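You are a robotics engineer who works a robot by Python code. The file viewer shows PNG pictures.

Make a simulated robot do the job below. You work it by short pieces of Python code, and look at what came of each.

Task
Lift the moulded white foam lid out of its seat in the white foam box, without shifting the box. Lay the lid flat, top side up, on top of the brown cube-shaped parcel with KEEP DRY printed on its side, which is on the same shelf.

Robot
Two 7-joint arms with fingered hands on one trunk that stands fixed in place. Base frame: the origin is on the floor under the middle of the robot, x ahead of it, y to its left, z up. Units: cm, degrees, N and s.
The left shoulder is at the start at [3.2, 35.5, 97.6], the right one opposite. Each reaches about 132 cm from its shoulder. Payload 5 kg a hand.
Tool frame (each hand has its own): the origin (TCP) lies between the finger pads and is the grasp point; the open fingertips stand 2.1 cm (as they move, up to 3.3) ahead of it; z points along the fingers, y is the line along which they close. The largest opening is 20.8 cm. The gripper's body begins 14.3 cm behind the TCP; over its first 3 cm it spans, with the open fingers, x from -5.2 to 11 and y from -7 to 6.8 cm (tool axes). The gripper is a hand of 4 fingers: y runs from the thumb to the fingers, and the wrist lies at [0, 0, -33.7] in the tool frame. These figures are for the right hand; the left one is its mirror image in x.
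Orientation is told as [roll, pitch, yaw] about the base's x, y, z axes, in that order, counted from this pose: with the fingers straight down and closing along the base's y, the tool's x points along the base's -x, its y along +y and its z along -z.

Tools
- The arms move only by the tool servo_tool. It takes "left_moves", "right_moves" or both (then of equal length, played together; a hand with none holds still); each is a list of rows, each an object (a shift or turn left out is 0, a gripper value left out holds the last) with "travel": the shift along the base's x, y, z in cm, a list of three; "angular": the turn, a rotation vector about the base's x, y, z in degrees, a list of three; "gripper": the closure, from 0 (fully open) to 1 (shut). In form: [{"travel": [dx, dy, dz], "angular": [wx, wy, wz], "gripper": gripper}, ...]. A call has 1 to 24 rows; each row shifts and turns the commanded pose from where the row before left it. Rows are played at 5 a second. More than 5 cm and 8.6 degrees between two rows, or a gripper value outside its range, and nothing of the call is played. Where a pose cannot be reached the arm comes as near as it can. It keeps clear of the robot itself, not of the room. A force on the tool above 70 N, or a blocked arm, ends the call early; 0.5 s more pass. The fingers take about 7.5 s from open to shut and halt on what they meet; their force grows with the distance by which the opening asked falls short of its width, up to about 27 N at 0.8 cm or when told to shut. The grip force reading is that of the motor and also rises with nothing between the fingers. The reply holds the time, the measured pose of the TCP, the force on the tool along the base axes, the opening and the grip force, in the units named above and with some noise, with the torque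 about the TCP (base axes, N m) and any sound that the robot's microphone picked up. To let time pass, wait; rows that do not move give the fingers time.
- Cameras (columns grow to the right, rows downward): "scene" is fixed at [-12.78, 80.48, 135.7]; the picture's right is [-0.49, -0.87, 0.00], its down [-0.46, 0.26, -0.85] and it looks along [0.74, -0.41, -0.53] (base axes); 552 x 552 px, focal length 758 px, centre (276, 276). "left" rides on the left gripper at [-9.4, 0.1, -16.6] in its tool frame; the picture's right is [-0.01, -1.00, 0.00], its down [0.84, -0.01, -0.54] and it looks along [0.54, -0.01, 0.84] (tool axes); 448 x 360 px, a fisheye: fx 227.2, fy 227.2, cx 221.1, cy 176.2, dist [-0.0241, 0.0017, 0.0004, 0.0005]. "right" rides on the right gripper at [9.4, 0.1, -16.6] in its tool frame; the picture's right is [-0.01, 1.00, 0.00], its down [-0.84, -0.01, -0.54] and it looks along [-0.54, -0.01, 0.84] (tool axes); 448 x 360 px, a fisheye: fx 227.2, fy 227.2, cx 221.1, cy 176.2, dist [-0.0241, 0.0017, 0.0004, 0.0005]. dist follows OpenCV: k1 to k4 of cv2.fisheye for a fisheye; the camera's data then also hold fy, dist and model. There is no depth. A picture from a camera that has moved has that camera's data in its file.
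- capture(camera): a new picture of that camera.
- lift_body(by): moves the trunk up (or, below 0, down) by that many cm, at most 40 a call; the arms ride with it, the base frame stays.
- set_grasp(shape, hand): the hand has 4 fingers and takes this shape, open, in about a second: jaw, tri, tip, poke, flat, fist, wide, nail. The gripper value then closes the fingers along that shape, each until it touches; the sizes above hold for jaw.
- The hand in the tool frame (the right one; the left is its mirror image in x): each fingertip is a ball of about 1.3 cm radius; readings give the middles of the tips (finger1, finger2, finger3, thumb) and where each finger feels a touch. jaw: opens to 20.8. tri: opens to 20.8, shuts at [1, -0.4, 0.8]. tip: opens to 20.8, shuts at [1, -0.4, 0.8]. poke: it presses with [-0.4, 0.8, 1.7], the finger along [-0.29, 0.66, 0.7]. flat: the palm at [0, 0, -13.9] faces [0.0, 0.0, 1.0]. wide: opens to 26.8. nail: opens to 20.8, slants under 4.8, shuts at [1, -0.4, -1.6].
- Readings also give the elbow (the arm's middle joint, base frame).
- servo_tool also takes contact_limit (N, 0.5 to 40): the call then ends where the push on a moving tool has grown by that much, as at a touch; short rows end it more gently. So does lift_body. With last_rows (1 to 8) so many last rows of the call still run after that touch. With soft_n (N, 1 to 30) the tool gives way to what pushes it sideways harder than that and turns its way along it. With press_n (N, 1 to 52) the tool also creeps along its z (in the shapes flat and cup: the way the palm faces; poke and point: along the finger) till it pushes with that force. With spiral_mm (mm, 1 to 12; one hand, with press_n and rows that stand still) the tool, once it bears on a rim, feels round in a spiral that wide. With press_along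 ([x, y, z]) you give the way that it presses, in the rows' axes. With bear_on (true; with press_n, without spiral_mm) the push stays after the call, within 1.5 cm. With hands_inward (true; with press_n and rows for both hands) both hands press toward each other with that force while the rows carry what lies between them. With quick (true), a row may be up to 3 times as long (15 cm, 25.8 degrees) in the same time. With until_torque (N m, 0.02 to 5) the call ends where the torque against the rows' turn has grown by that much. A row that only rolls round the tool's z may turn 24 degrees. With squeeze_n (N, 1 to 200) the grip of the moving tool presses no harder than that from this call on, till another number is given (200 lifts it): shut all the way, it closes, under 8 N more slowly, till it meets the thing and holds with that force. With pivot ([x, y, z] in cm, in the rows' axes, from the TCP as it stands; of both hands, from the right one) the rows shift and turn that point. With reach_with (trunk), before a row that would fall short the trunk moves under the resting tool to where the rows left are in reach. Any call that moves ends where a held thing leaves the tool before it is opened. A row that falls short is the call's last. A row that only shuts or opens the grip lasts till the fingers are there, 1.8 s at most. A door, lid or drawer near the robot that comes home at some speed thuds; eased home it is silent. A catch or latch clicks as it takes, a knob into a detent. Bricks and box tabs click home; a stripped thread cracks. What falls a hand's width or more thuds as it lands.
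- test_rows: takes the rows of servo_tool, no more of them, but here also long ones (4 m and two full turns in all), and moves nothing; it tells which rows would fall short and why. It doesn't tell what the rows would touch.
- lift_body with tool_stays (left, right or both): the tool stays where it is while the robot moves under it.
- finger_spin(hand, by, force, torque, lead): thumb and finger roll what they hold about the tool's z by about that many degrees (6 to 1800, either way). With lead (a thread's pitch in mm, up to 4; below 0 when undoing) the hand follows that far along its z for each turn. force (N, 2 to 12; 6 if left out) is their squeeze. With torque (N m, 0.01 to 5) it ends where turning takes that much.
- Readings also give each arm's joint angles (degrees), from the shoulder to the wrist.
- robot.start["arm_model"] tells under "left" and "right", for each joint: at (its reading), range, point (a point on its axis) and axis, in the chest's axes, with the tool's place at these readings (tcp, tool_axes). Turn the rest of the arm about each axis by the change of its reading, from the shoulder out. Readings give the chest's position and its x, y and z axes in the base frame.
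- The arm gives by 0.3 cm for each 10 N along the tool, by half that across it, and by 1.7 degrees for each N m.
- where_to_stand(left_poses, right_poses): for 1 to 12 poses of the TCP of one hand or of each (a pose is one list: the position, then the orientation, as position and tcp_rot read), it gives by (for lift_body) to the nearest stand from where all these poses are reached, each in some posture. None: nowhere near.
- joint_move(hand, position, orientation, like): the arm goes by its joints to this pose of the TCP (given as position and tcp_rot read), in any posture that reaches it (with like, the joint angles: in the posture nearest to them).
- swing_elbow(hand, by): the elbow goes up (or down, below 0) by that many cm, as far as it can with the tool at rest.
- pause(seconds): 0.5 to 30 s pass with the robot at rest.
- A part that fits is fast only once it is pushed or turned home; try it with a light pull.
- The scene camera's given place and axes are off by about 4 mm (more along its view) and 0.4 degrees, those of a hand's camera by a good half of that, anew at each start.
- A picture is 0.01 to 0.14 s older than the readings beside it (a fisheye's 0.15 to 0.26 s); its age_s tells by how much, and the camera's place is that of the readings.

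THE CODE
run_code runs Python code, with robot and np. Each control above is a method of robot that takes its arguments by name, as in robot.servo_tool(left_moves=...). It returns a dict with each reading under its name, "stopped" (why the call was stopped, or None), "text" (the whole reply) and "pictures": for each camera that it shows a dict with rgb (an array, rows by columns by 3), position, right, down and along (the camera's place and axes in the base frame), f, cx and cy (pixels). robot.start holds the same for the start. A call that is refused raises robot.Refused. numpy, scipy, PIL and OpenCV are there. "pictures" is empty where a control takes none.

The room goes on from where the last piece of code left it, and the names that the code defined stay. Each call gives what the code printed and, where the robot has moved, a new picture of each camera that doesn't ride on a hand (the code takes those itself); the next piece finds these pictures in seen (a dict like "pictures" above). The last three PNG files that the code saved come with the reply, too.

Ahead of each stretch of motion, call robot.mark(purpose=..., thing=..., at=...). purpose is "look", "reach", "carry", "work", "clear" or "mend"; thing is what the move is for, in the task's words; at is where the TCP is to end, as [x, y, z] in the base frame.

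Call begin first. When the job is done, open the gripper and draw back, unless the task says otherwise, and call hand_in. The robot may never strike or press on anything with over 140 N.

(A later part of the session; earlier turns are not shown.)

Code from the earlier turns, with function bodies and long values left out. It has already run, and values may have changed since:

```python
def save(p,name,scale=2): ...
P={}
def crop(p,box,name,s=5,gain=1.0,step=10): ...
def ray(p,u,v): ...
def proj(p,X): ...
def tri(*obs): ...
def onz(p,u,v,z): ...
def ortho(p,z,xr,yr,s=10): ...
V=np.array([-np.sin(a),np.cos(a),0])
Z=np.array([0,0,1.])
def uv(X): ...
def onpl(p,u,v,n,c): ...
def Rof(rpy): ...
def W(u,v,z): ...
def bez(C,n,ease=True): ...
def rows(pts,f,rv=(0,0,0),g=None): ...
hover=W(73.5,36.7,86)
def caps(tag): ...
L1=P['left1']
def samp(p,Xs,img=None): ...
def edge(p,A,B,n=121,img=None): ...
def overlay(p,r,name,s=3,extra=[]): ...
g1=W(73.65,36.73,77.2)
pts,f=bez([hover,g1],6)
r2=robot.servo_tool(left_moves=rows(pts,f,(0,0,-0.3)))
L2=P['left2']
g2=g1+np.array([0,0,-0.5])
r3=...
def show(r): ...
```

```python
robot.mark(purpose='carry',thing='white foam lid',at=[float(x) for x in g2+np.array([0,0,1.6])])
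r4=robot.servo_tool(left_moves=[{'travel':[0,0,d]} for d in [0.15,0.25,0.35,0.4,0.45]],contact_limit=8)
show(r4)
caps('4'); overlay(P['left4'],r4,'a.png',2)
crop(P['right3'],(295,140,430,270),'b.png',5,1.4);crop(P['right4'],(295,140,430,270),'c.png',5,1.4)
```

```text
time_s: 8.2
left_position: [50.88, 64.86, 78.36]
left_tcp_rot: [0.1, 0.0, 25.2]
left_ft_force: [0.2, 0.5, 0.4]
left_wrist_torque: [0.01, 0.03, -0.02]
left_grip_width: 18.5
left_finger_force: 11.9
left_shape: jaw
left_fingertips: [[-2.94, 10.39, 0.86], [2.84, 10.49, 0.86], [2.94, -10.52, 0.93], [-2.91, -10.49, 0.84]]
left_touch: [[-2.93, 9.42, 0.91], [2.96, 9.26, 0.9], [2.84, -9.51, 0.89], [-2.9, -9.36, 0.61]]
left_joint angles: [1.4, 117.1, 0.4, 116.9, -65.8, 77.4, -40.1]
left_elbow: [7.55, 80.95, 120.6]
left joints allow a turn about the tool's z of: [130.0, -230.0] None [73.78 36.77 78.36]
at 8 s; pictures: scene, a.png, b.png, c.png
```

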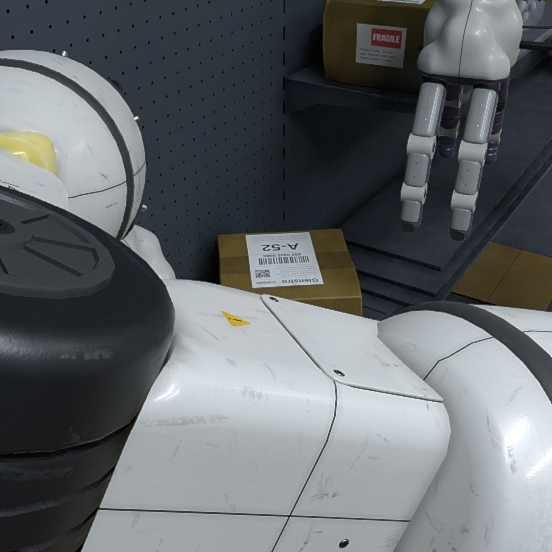

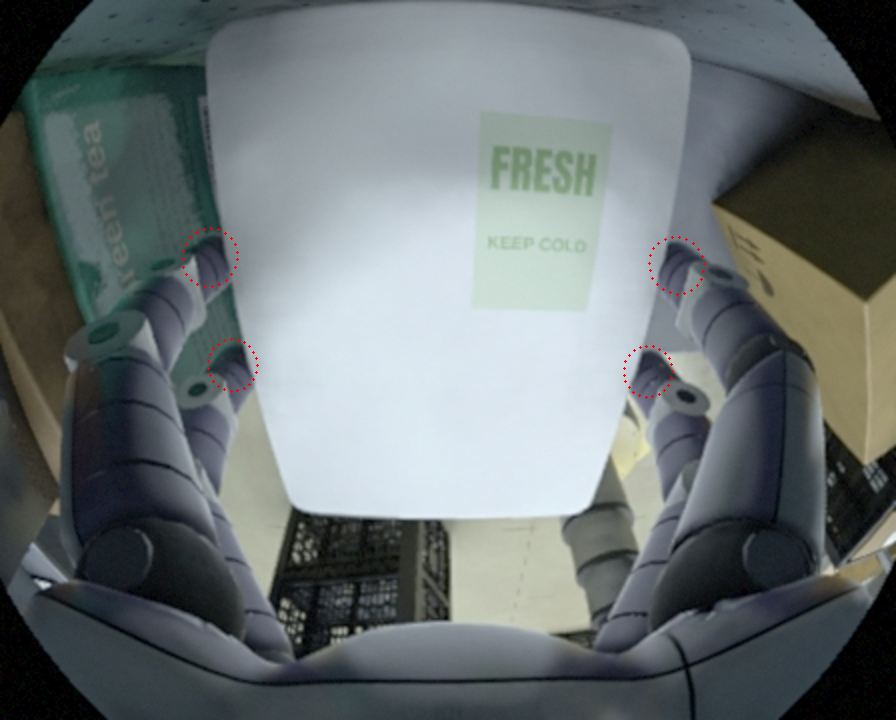

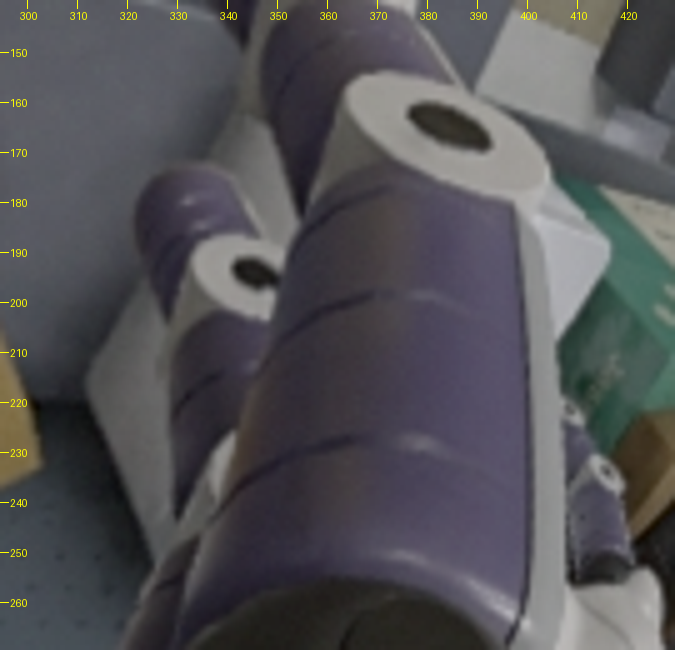

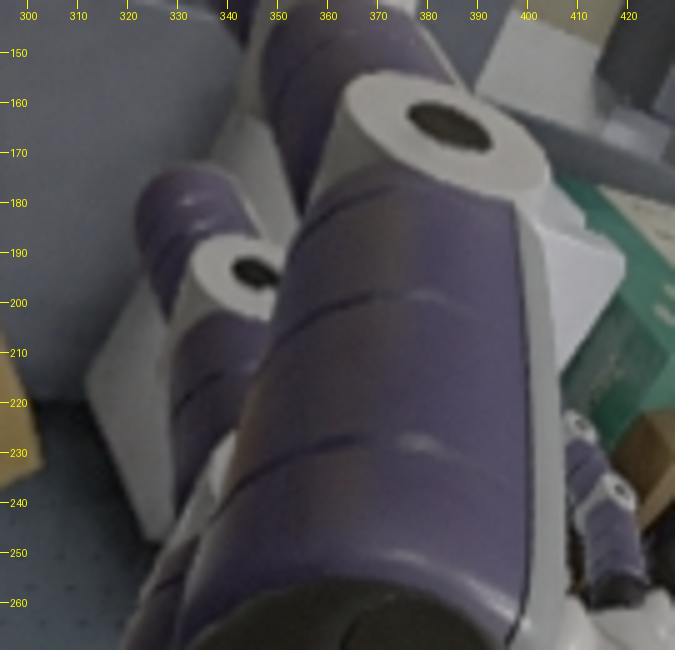

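```python
an=np.radians(28.1); N=np.array([np.cos(an),np.sin(an),0])
c0=g2+np.array([0,0,1.6]); c1=c0+np.array([0,0,3.0])
tgt=np.array([68.8,33.2,86.0])-1.8*N
pts,f=bez([c1,c1+np.array([0,0,9])-1.6*N,tgt+np.array([0,0,6])-0.8*N,tgt],15)
R2=[{'travel':[0,0,d]} for d in [0.8,1.0,1.2]]+rows(pts,f,(0,0,2.9))
print([(round(float(p_@N),1),round(float(p_@V),1),round(float(p_[2]),1)) for p_ in pts])
t=robot.test_rows(left_moves=R2); print(t['text'])
if 'every row is in reach' in t['text']:
    robot.mark(purpose='carry',thing='white foam lid',at=[float(x) for x in tgt])
    r5=robot.servo_tool(left_moves=R2); show(r5)
    caps('5'); save(P['left5'],'a.png'); save(P['right5'],'b.png'); save(P['scene5'],'c.png')
```

```text
[(75.3, 36.7, 81.3), (75.1, 36.5, 82.4), (74.8, 35.5, 83.9), (74.6, 33.7, 85.4), (74.4, 31.1, 86.6), (74.2, 28.1, 87.6), (74.1, 24.7, 88.4), (74.0, 21.2, 89.0), (74.0, 17.6, 89.4), (74.0, 14.0, 89.5), (74.0, 10.5, 89.5), (74.1, 7.4, 89.2), (74.1, 4.6, 88.8), (74.2, 2.3, 88.1), (74.4, 0.8, 87.1), (74.5, 0.4, 86.0)]
every row is in reach
left fingertips at the last pose, as now bent (base frame): [[64.9, 42.9, 85.1], [59.8, 40.2, 85.1], [69.6, 21.8, 85.1], [74.8, 24.5, 85.1]]
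time_s: 12.2
left_position: [67.1, 32.32, 86.0]
left_tcp_rot: [0.6, 0.3, 28.0]
left_ft_force: [0.9, -1.0, -0.8]
left_wrist_torque: [0.03, 0.02, 0.0]
left_grip_width: 18.5
left_finger_force: 11.7
left_shape: jaw
left_fingertips: [[-2.94, 10.39, 0.86], [2.84, 10.49, 0.86], [2.94, -10.52, 0.93], [-2.91, -10.49, 0.84]]
left_touch: [[-2.94, 9.35, 0.93], [2.87, 9.28, 0.9], [3.04, -9.46, 0.91], [-2.97, -9.41, 0.58]]
left_joint angles: [-42.3, 141.3, 54.0, 101.1, -57.3, 81.2, -13.6]
left_elbow: [33.86, 65.17, 125.3]
left joints allow a turn about the tool's z of: [160.0, -190.0] None [74.48  0.41 86.  ]
at 12 s; pictures: scene, a.png, b.png, c.png
```

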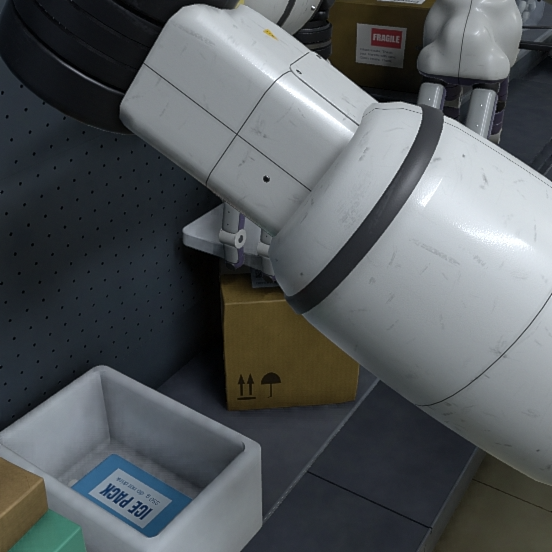

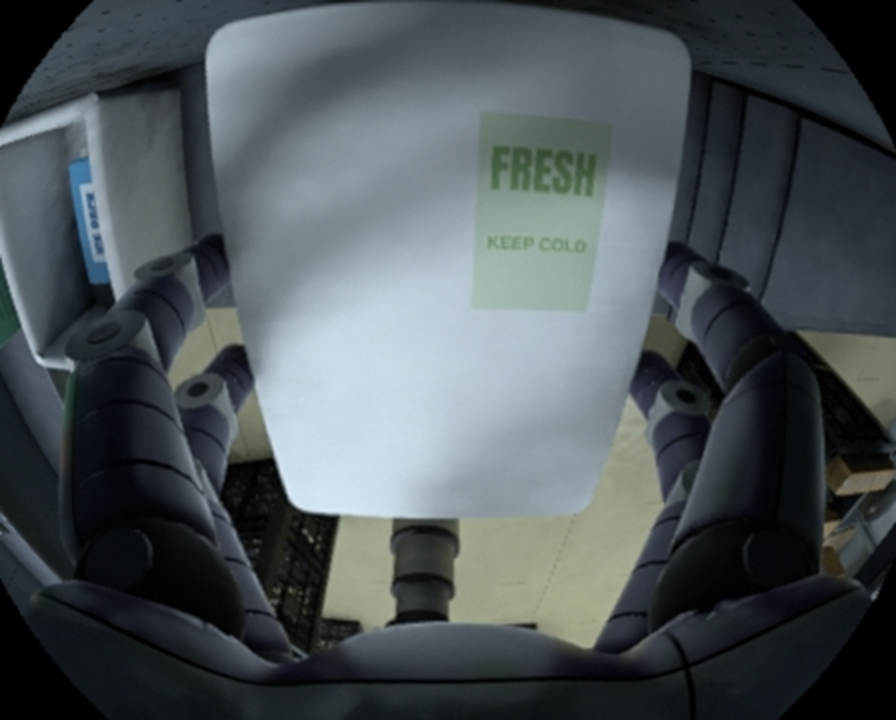

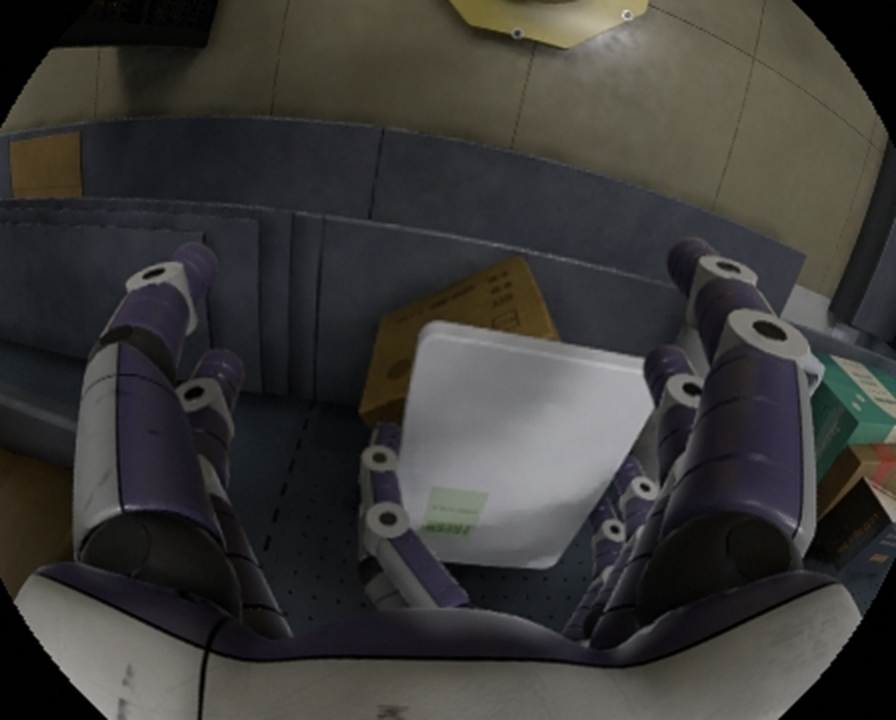

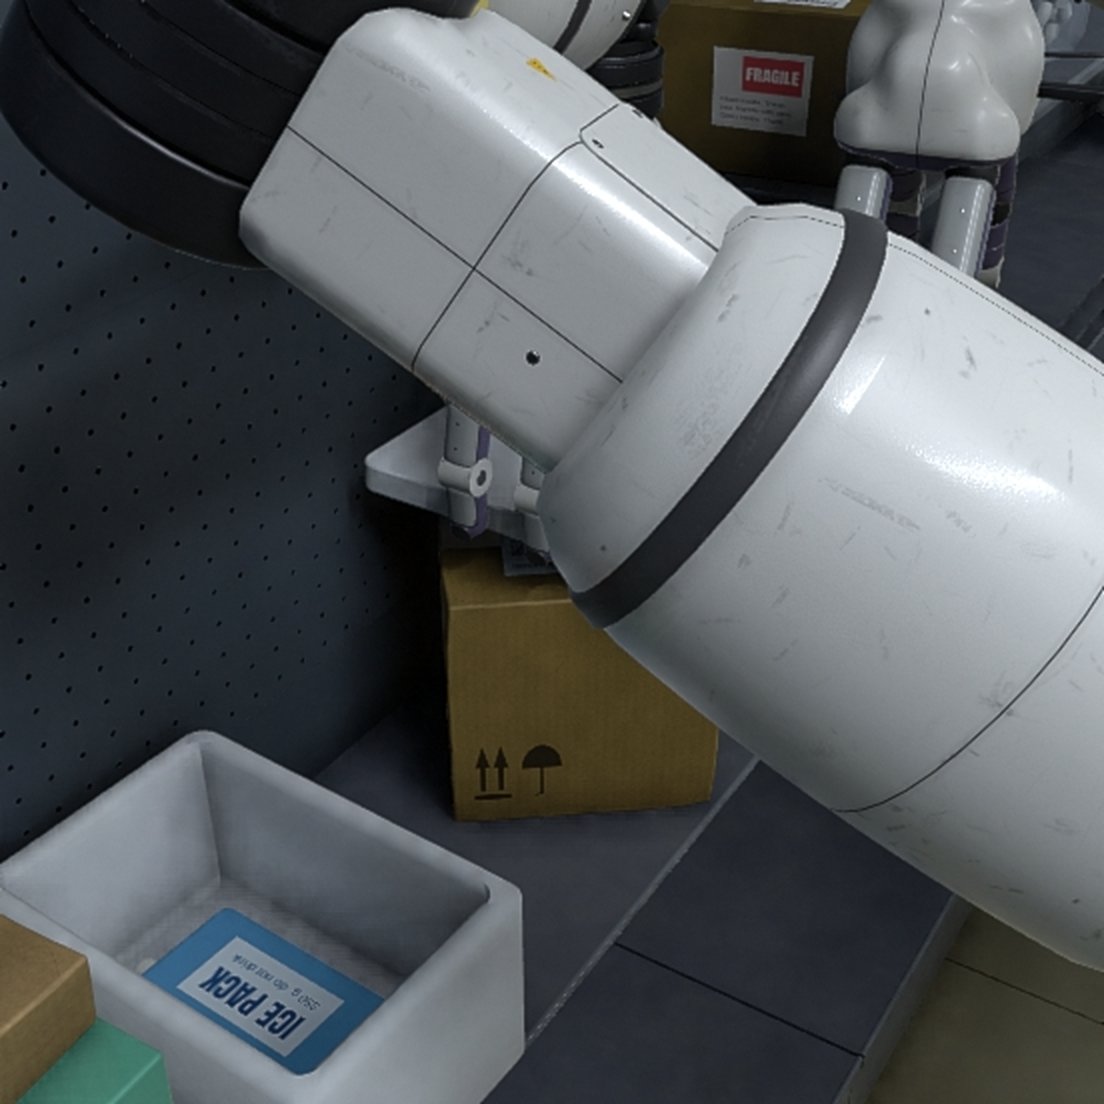

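```python
robot.mark(purpose='carry',thing='white foam lid',at=[float(tgt[0]),float(tgt[1]),82.3])
R3=[{'travel':[0,0,-0.5],'angular':[-0.13,-0.08,0]} for i in range(3)]+[{'travel':[0,0,-0.4]}]*2+[{'travel':[0,0,-0.25]}]*11
r6=robot.servo_tool(left_moves=R3,contact_limit=3); show(r6)
caps('6'); save(P['left6'],'a.png'); crop(P['right6'],(160,110,340,300),'b.png',5,1.4); crop(P['scene6'],(165,190,380,420),'c.png',4,1.6)
```

```text
time_s: 14.6
left_position: [67.09, 32.34, 82.99]
left_tcp_rot: [-0.3, -0.1, 28.2]
left_ft_force: [-0.6, 0.6, 1.9]
left_wrist_torque: [0.05, 0.08, 0.01]
left_grip_width: 18.49
left_finger_force: 12.0
left_shape: jaw
left_fingertips: [[-2.94, 10.39, 0.86], [2.84, 10.49, 0.86], [2.94, -10.52, 0.93], [-2.91, -10.49, 0.84]]
left_touch: [[-2.85, 9.43, 0.87], [2.88, 9.3, 0.81], [2.89, -9.5, 0.9], [-2.98, -9.44, 0.56]]
left_joint angles: [-43.2, 140.8, 52.4, 103.1, -58.9, 77.8, -12.4]
left_elbow: [34.46, 65.45, 124.72]
left joints allow a turn about the tool's z of: [160.0, -190.0]
stopped in row 10 (left hand): the force on the tool changed by as much as was asked; the commanded pose now lies on the row's line, as far along as the tool got stopped in row 10 (left hand): the force on the tool changed by as much as was asked; the commanded pose now lies on the row's line, as far along as the tool got [74.48  0.44 82.99]
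at 15 s; pictures: scene, a.png, b.png, c.png
```

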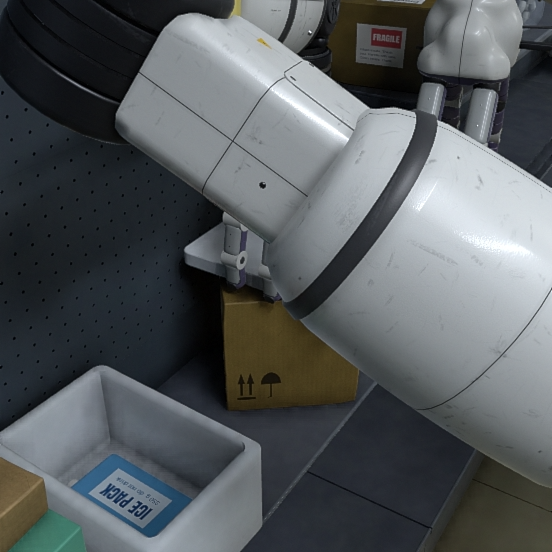

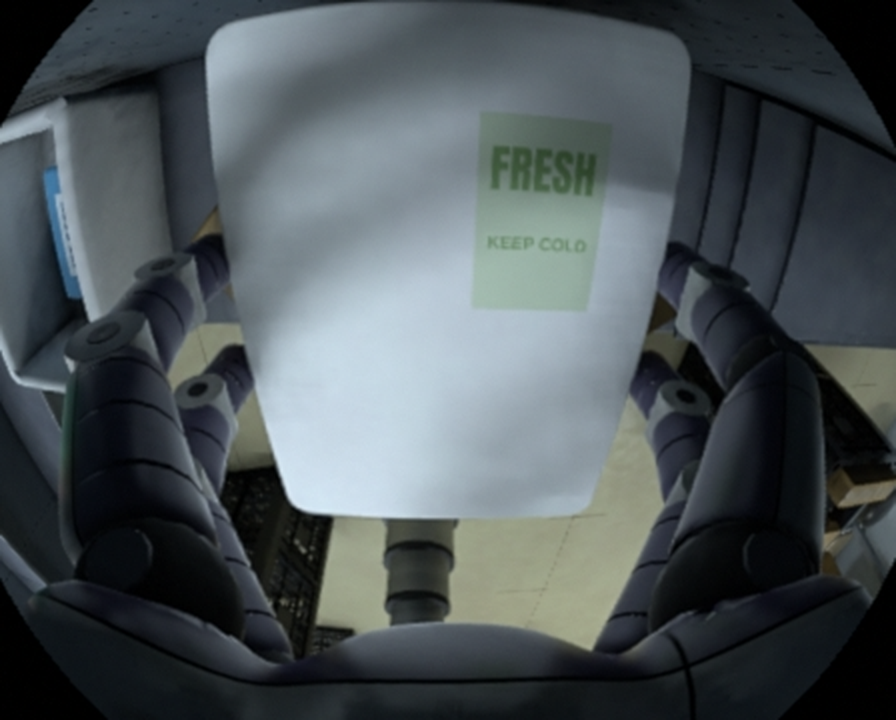

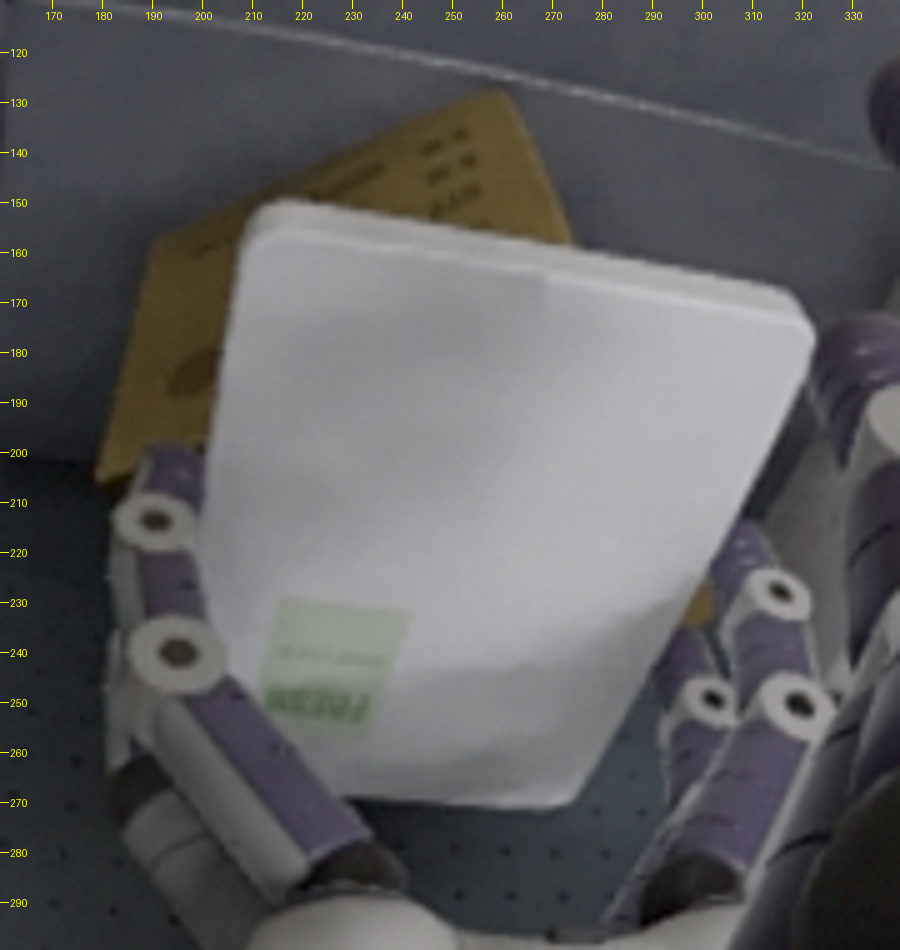

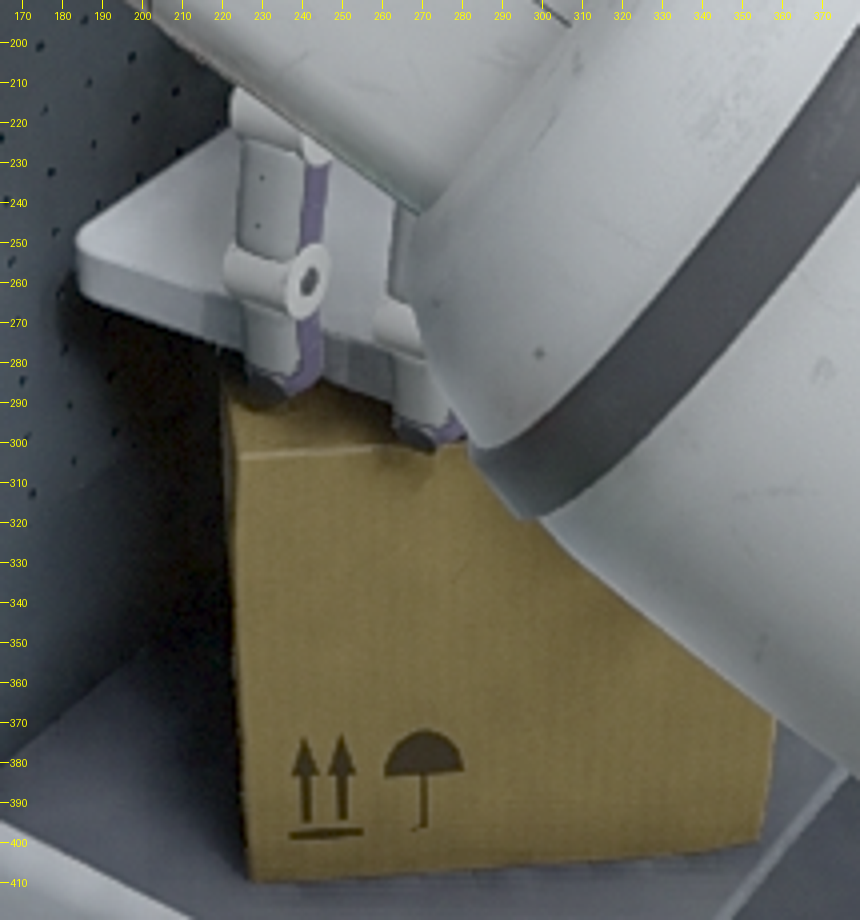

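```python
p0=np.array(r6['left_position']); pe=p0+np.array([0,0,16])-7*N+5*V
robot.mark(purpose='clear',thing='white foam lid',at=[float(x) for x in pe])
r7=robot.servo_tool(left_moves=[{'gripper':0.0}]); show(r7)
if r7['left_grip_width']>20.2:
    pts,f=bez([p0,p0+7*Z,p0+11*Z,p0+14*Z,pe],9)
    r8=robot.servo_tool(left_moves=rows(pts,f)); show(r8)
caps('8'); save(P['left8'],'a.png'); save(P['right8'],'b.png'); save(P['scene8'],'c.png')
```

```text
time_s: 15.8
left_position: [67.09, 32.34, 82.98]
left_tcp_rot: [-0.4, -0.1, 28.2]
left_ft_force: [-0.5, 0.3, 0.2]
left_mean force: [0.0, -0.23, -0.16]
left_wrist_torque: [0.0, 0.02, 0.01]
left_grip_width: 20.67
left_finger_force: 0.0
left_shape: jaw
left_fingertips: [[-2.92, 11.82, 0.93], [2.86, 11.59, 0.93], [2.92, -11.67, 0.91], [-2.87, -11.73, 0.81]]
left_joint angles: [-43.2, 140.7, 52.4, 103.2, -59.0, 77.7, -12.3]
left_elbow: [34.59, 65.34, 124.72]
left joints allow a turn about the tool's z of: [160.0, -190.0] None [74.48  0.44 82.98]
time_s: 18.1
left_position: [59.23, 33.6, 98.97]
left_tcp_rot: [-0.5, -0.4, 27.8]
left_ft_force: [-0.4, 0.4, 0.5]
left_wrist_torque: [-0.03, 0.03, 0.03]
left_grip_width: 20.67
left_finger_force: 0.1
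left_shape: jaw
left_fingertips: [[-2.92, 11.82, 0.93], [2.86, 11.59, 0.93], [2.92, -11.67, 0.91], [-2.87, -11.73, 0.81]]
left_joint angles: [-30.5, 137.0, 57.1, 104.8, -50.6, 90.4, -11.9]
left_elbow: [26.54, 67.98, 129.53]
left joints allow a turn about the tool's z of: [170.0, -190.0] None [67.92  4.95 98.97]
at 18 s; pictures: scene, a.png, b.png, c.png
```

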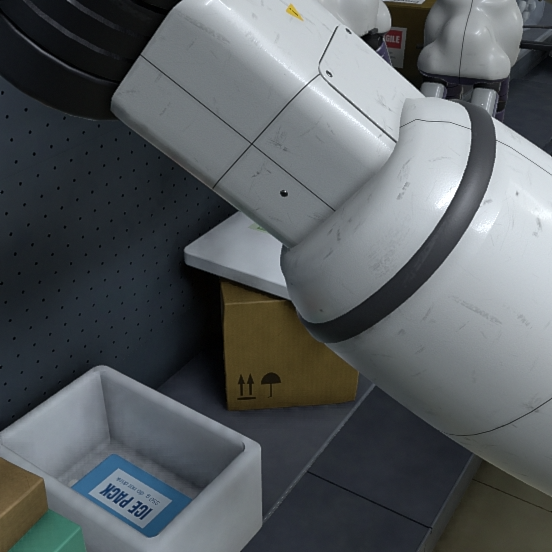

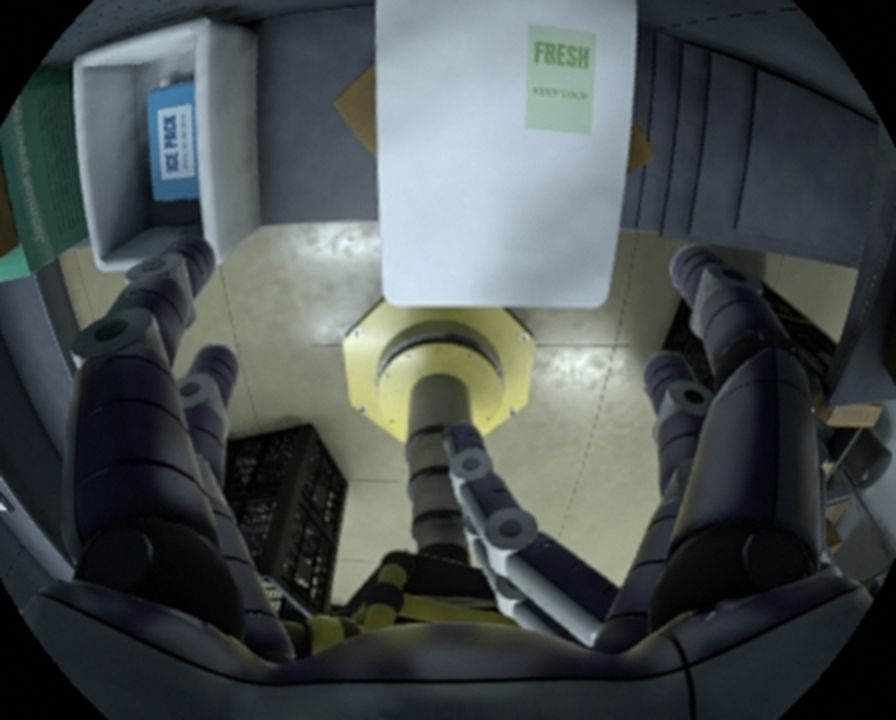

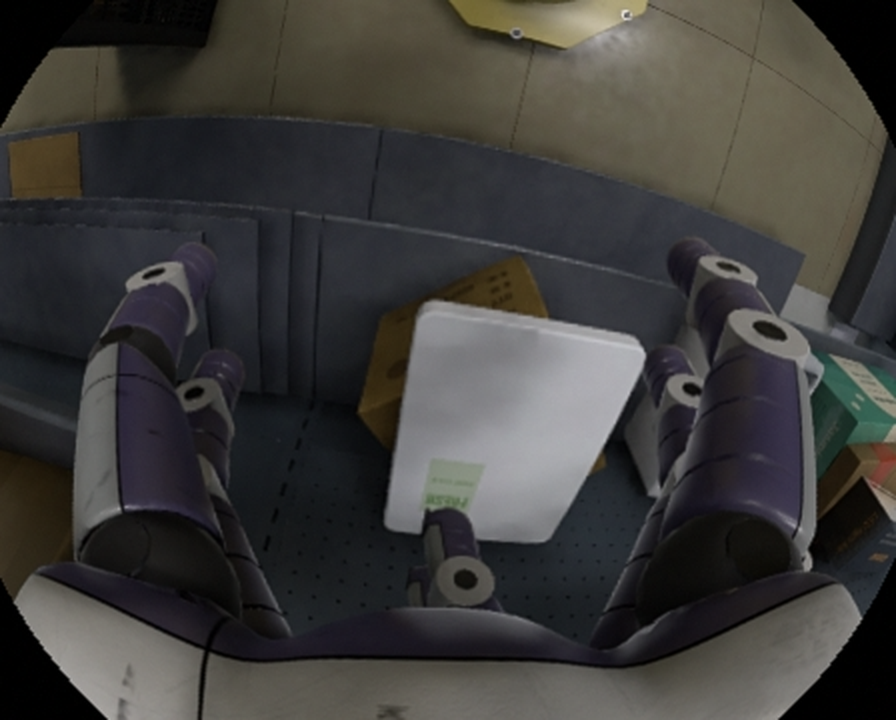

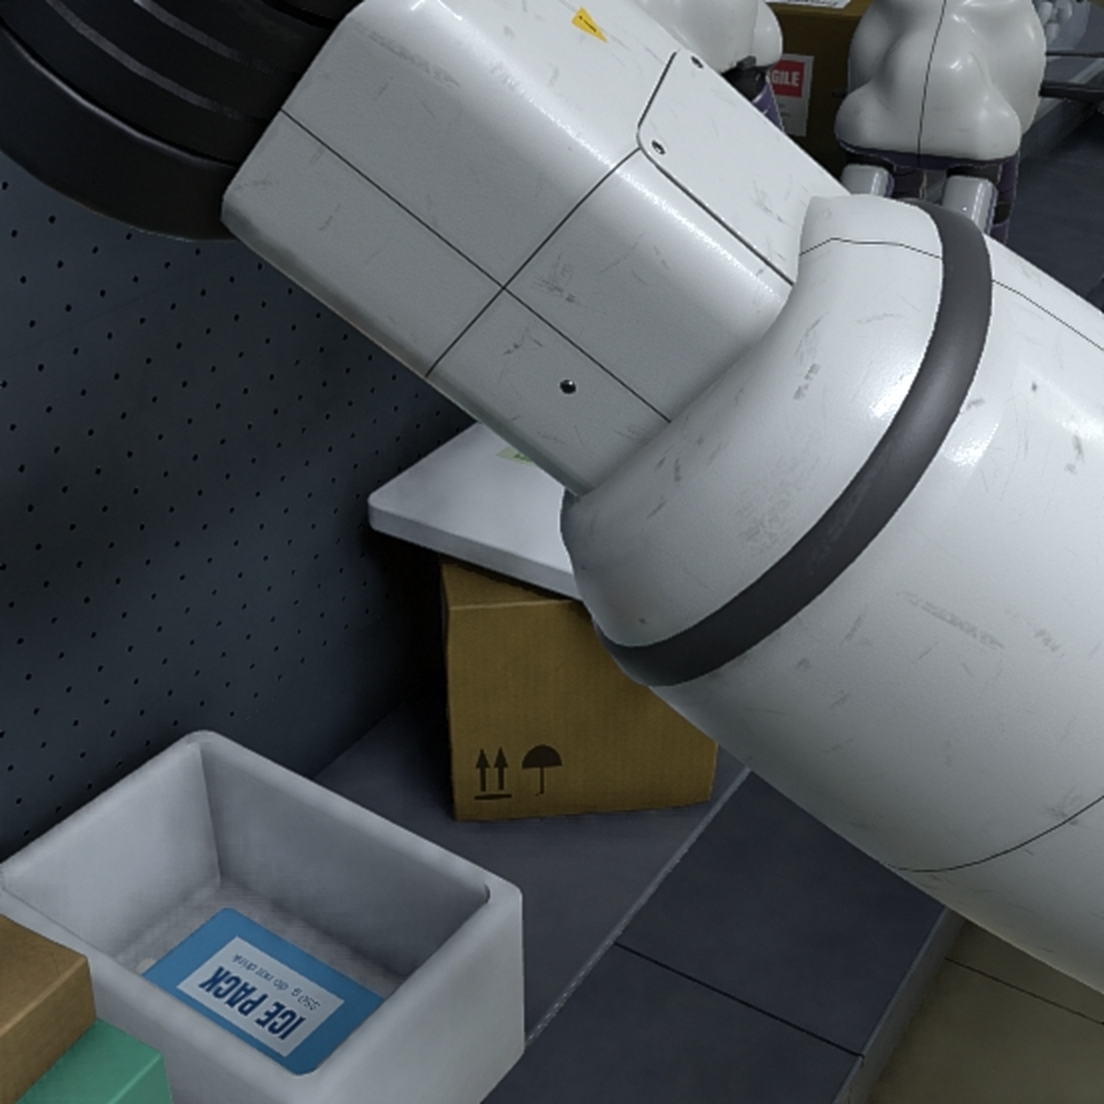

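Request:
hand_in()

```text
Handed in.
```

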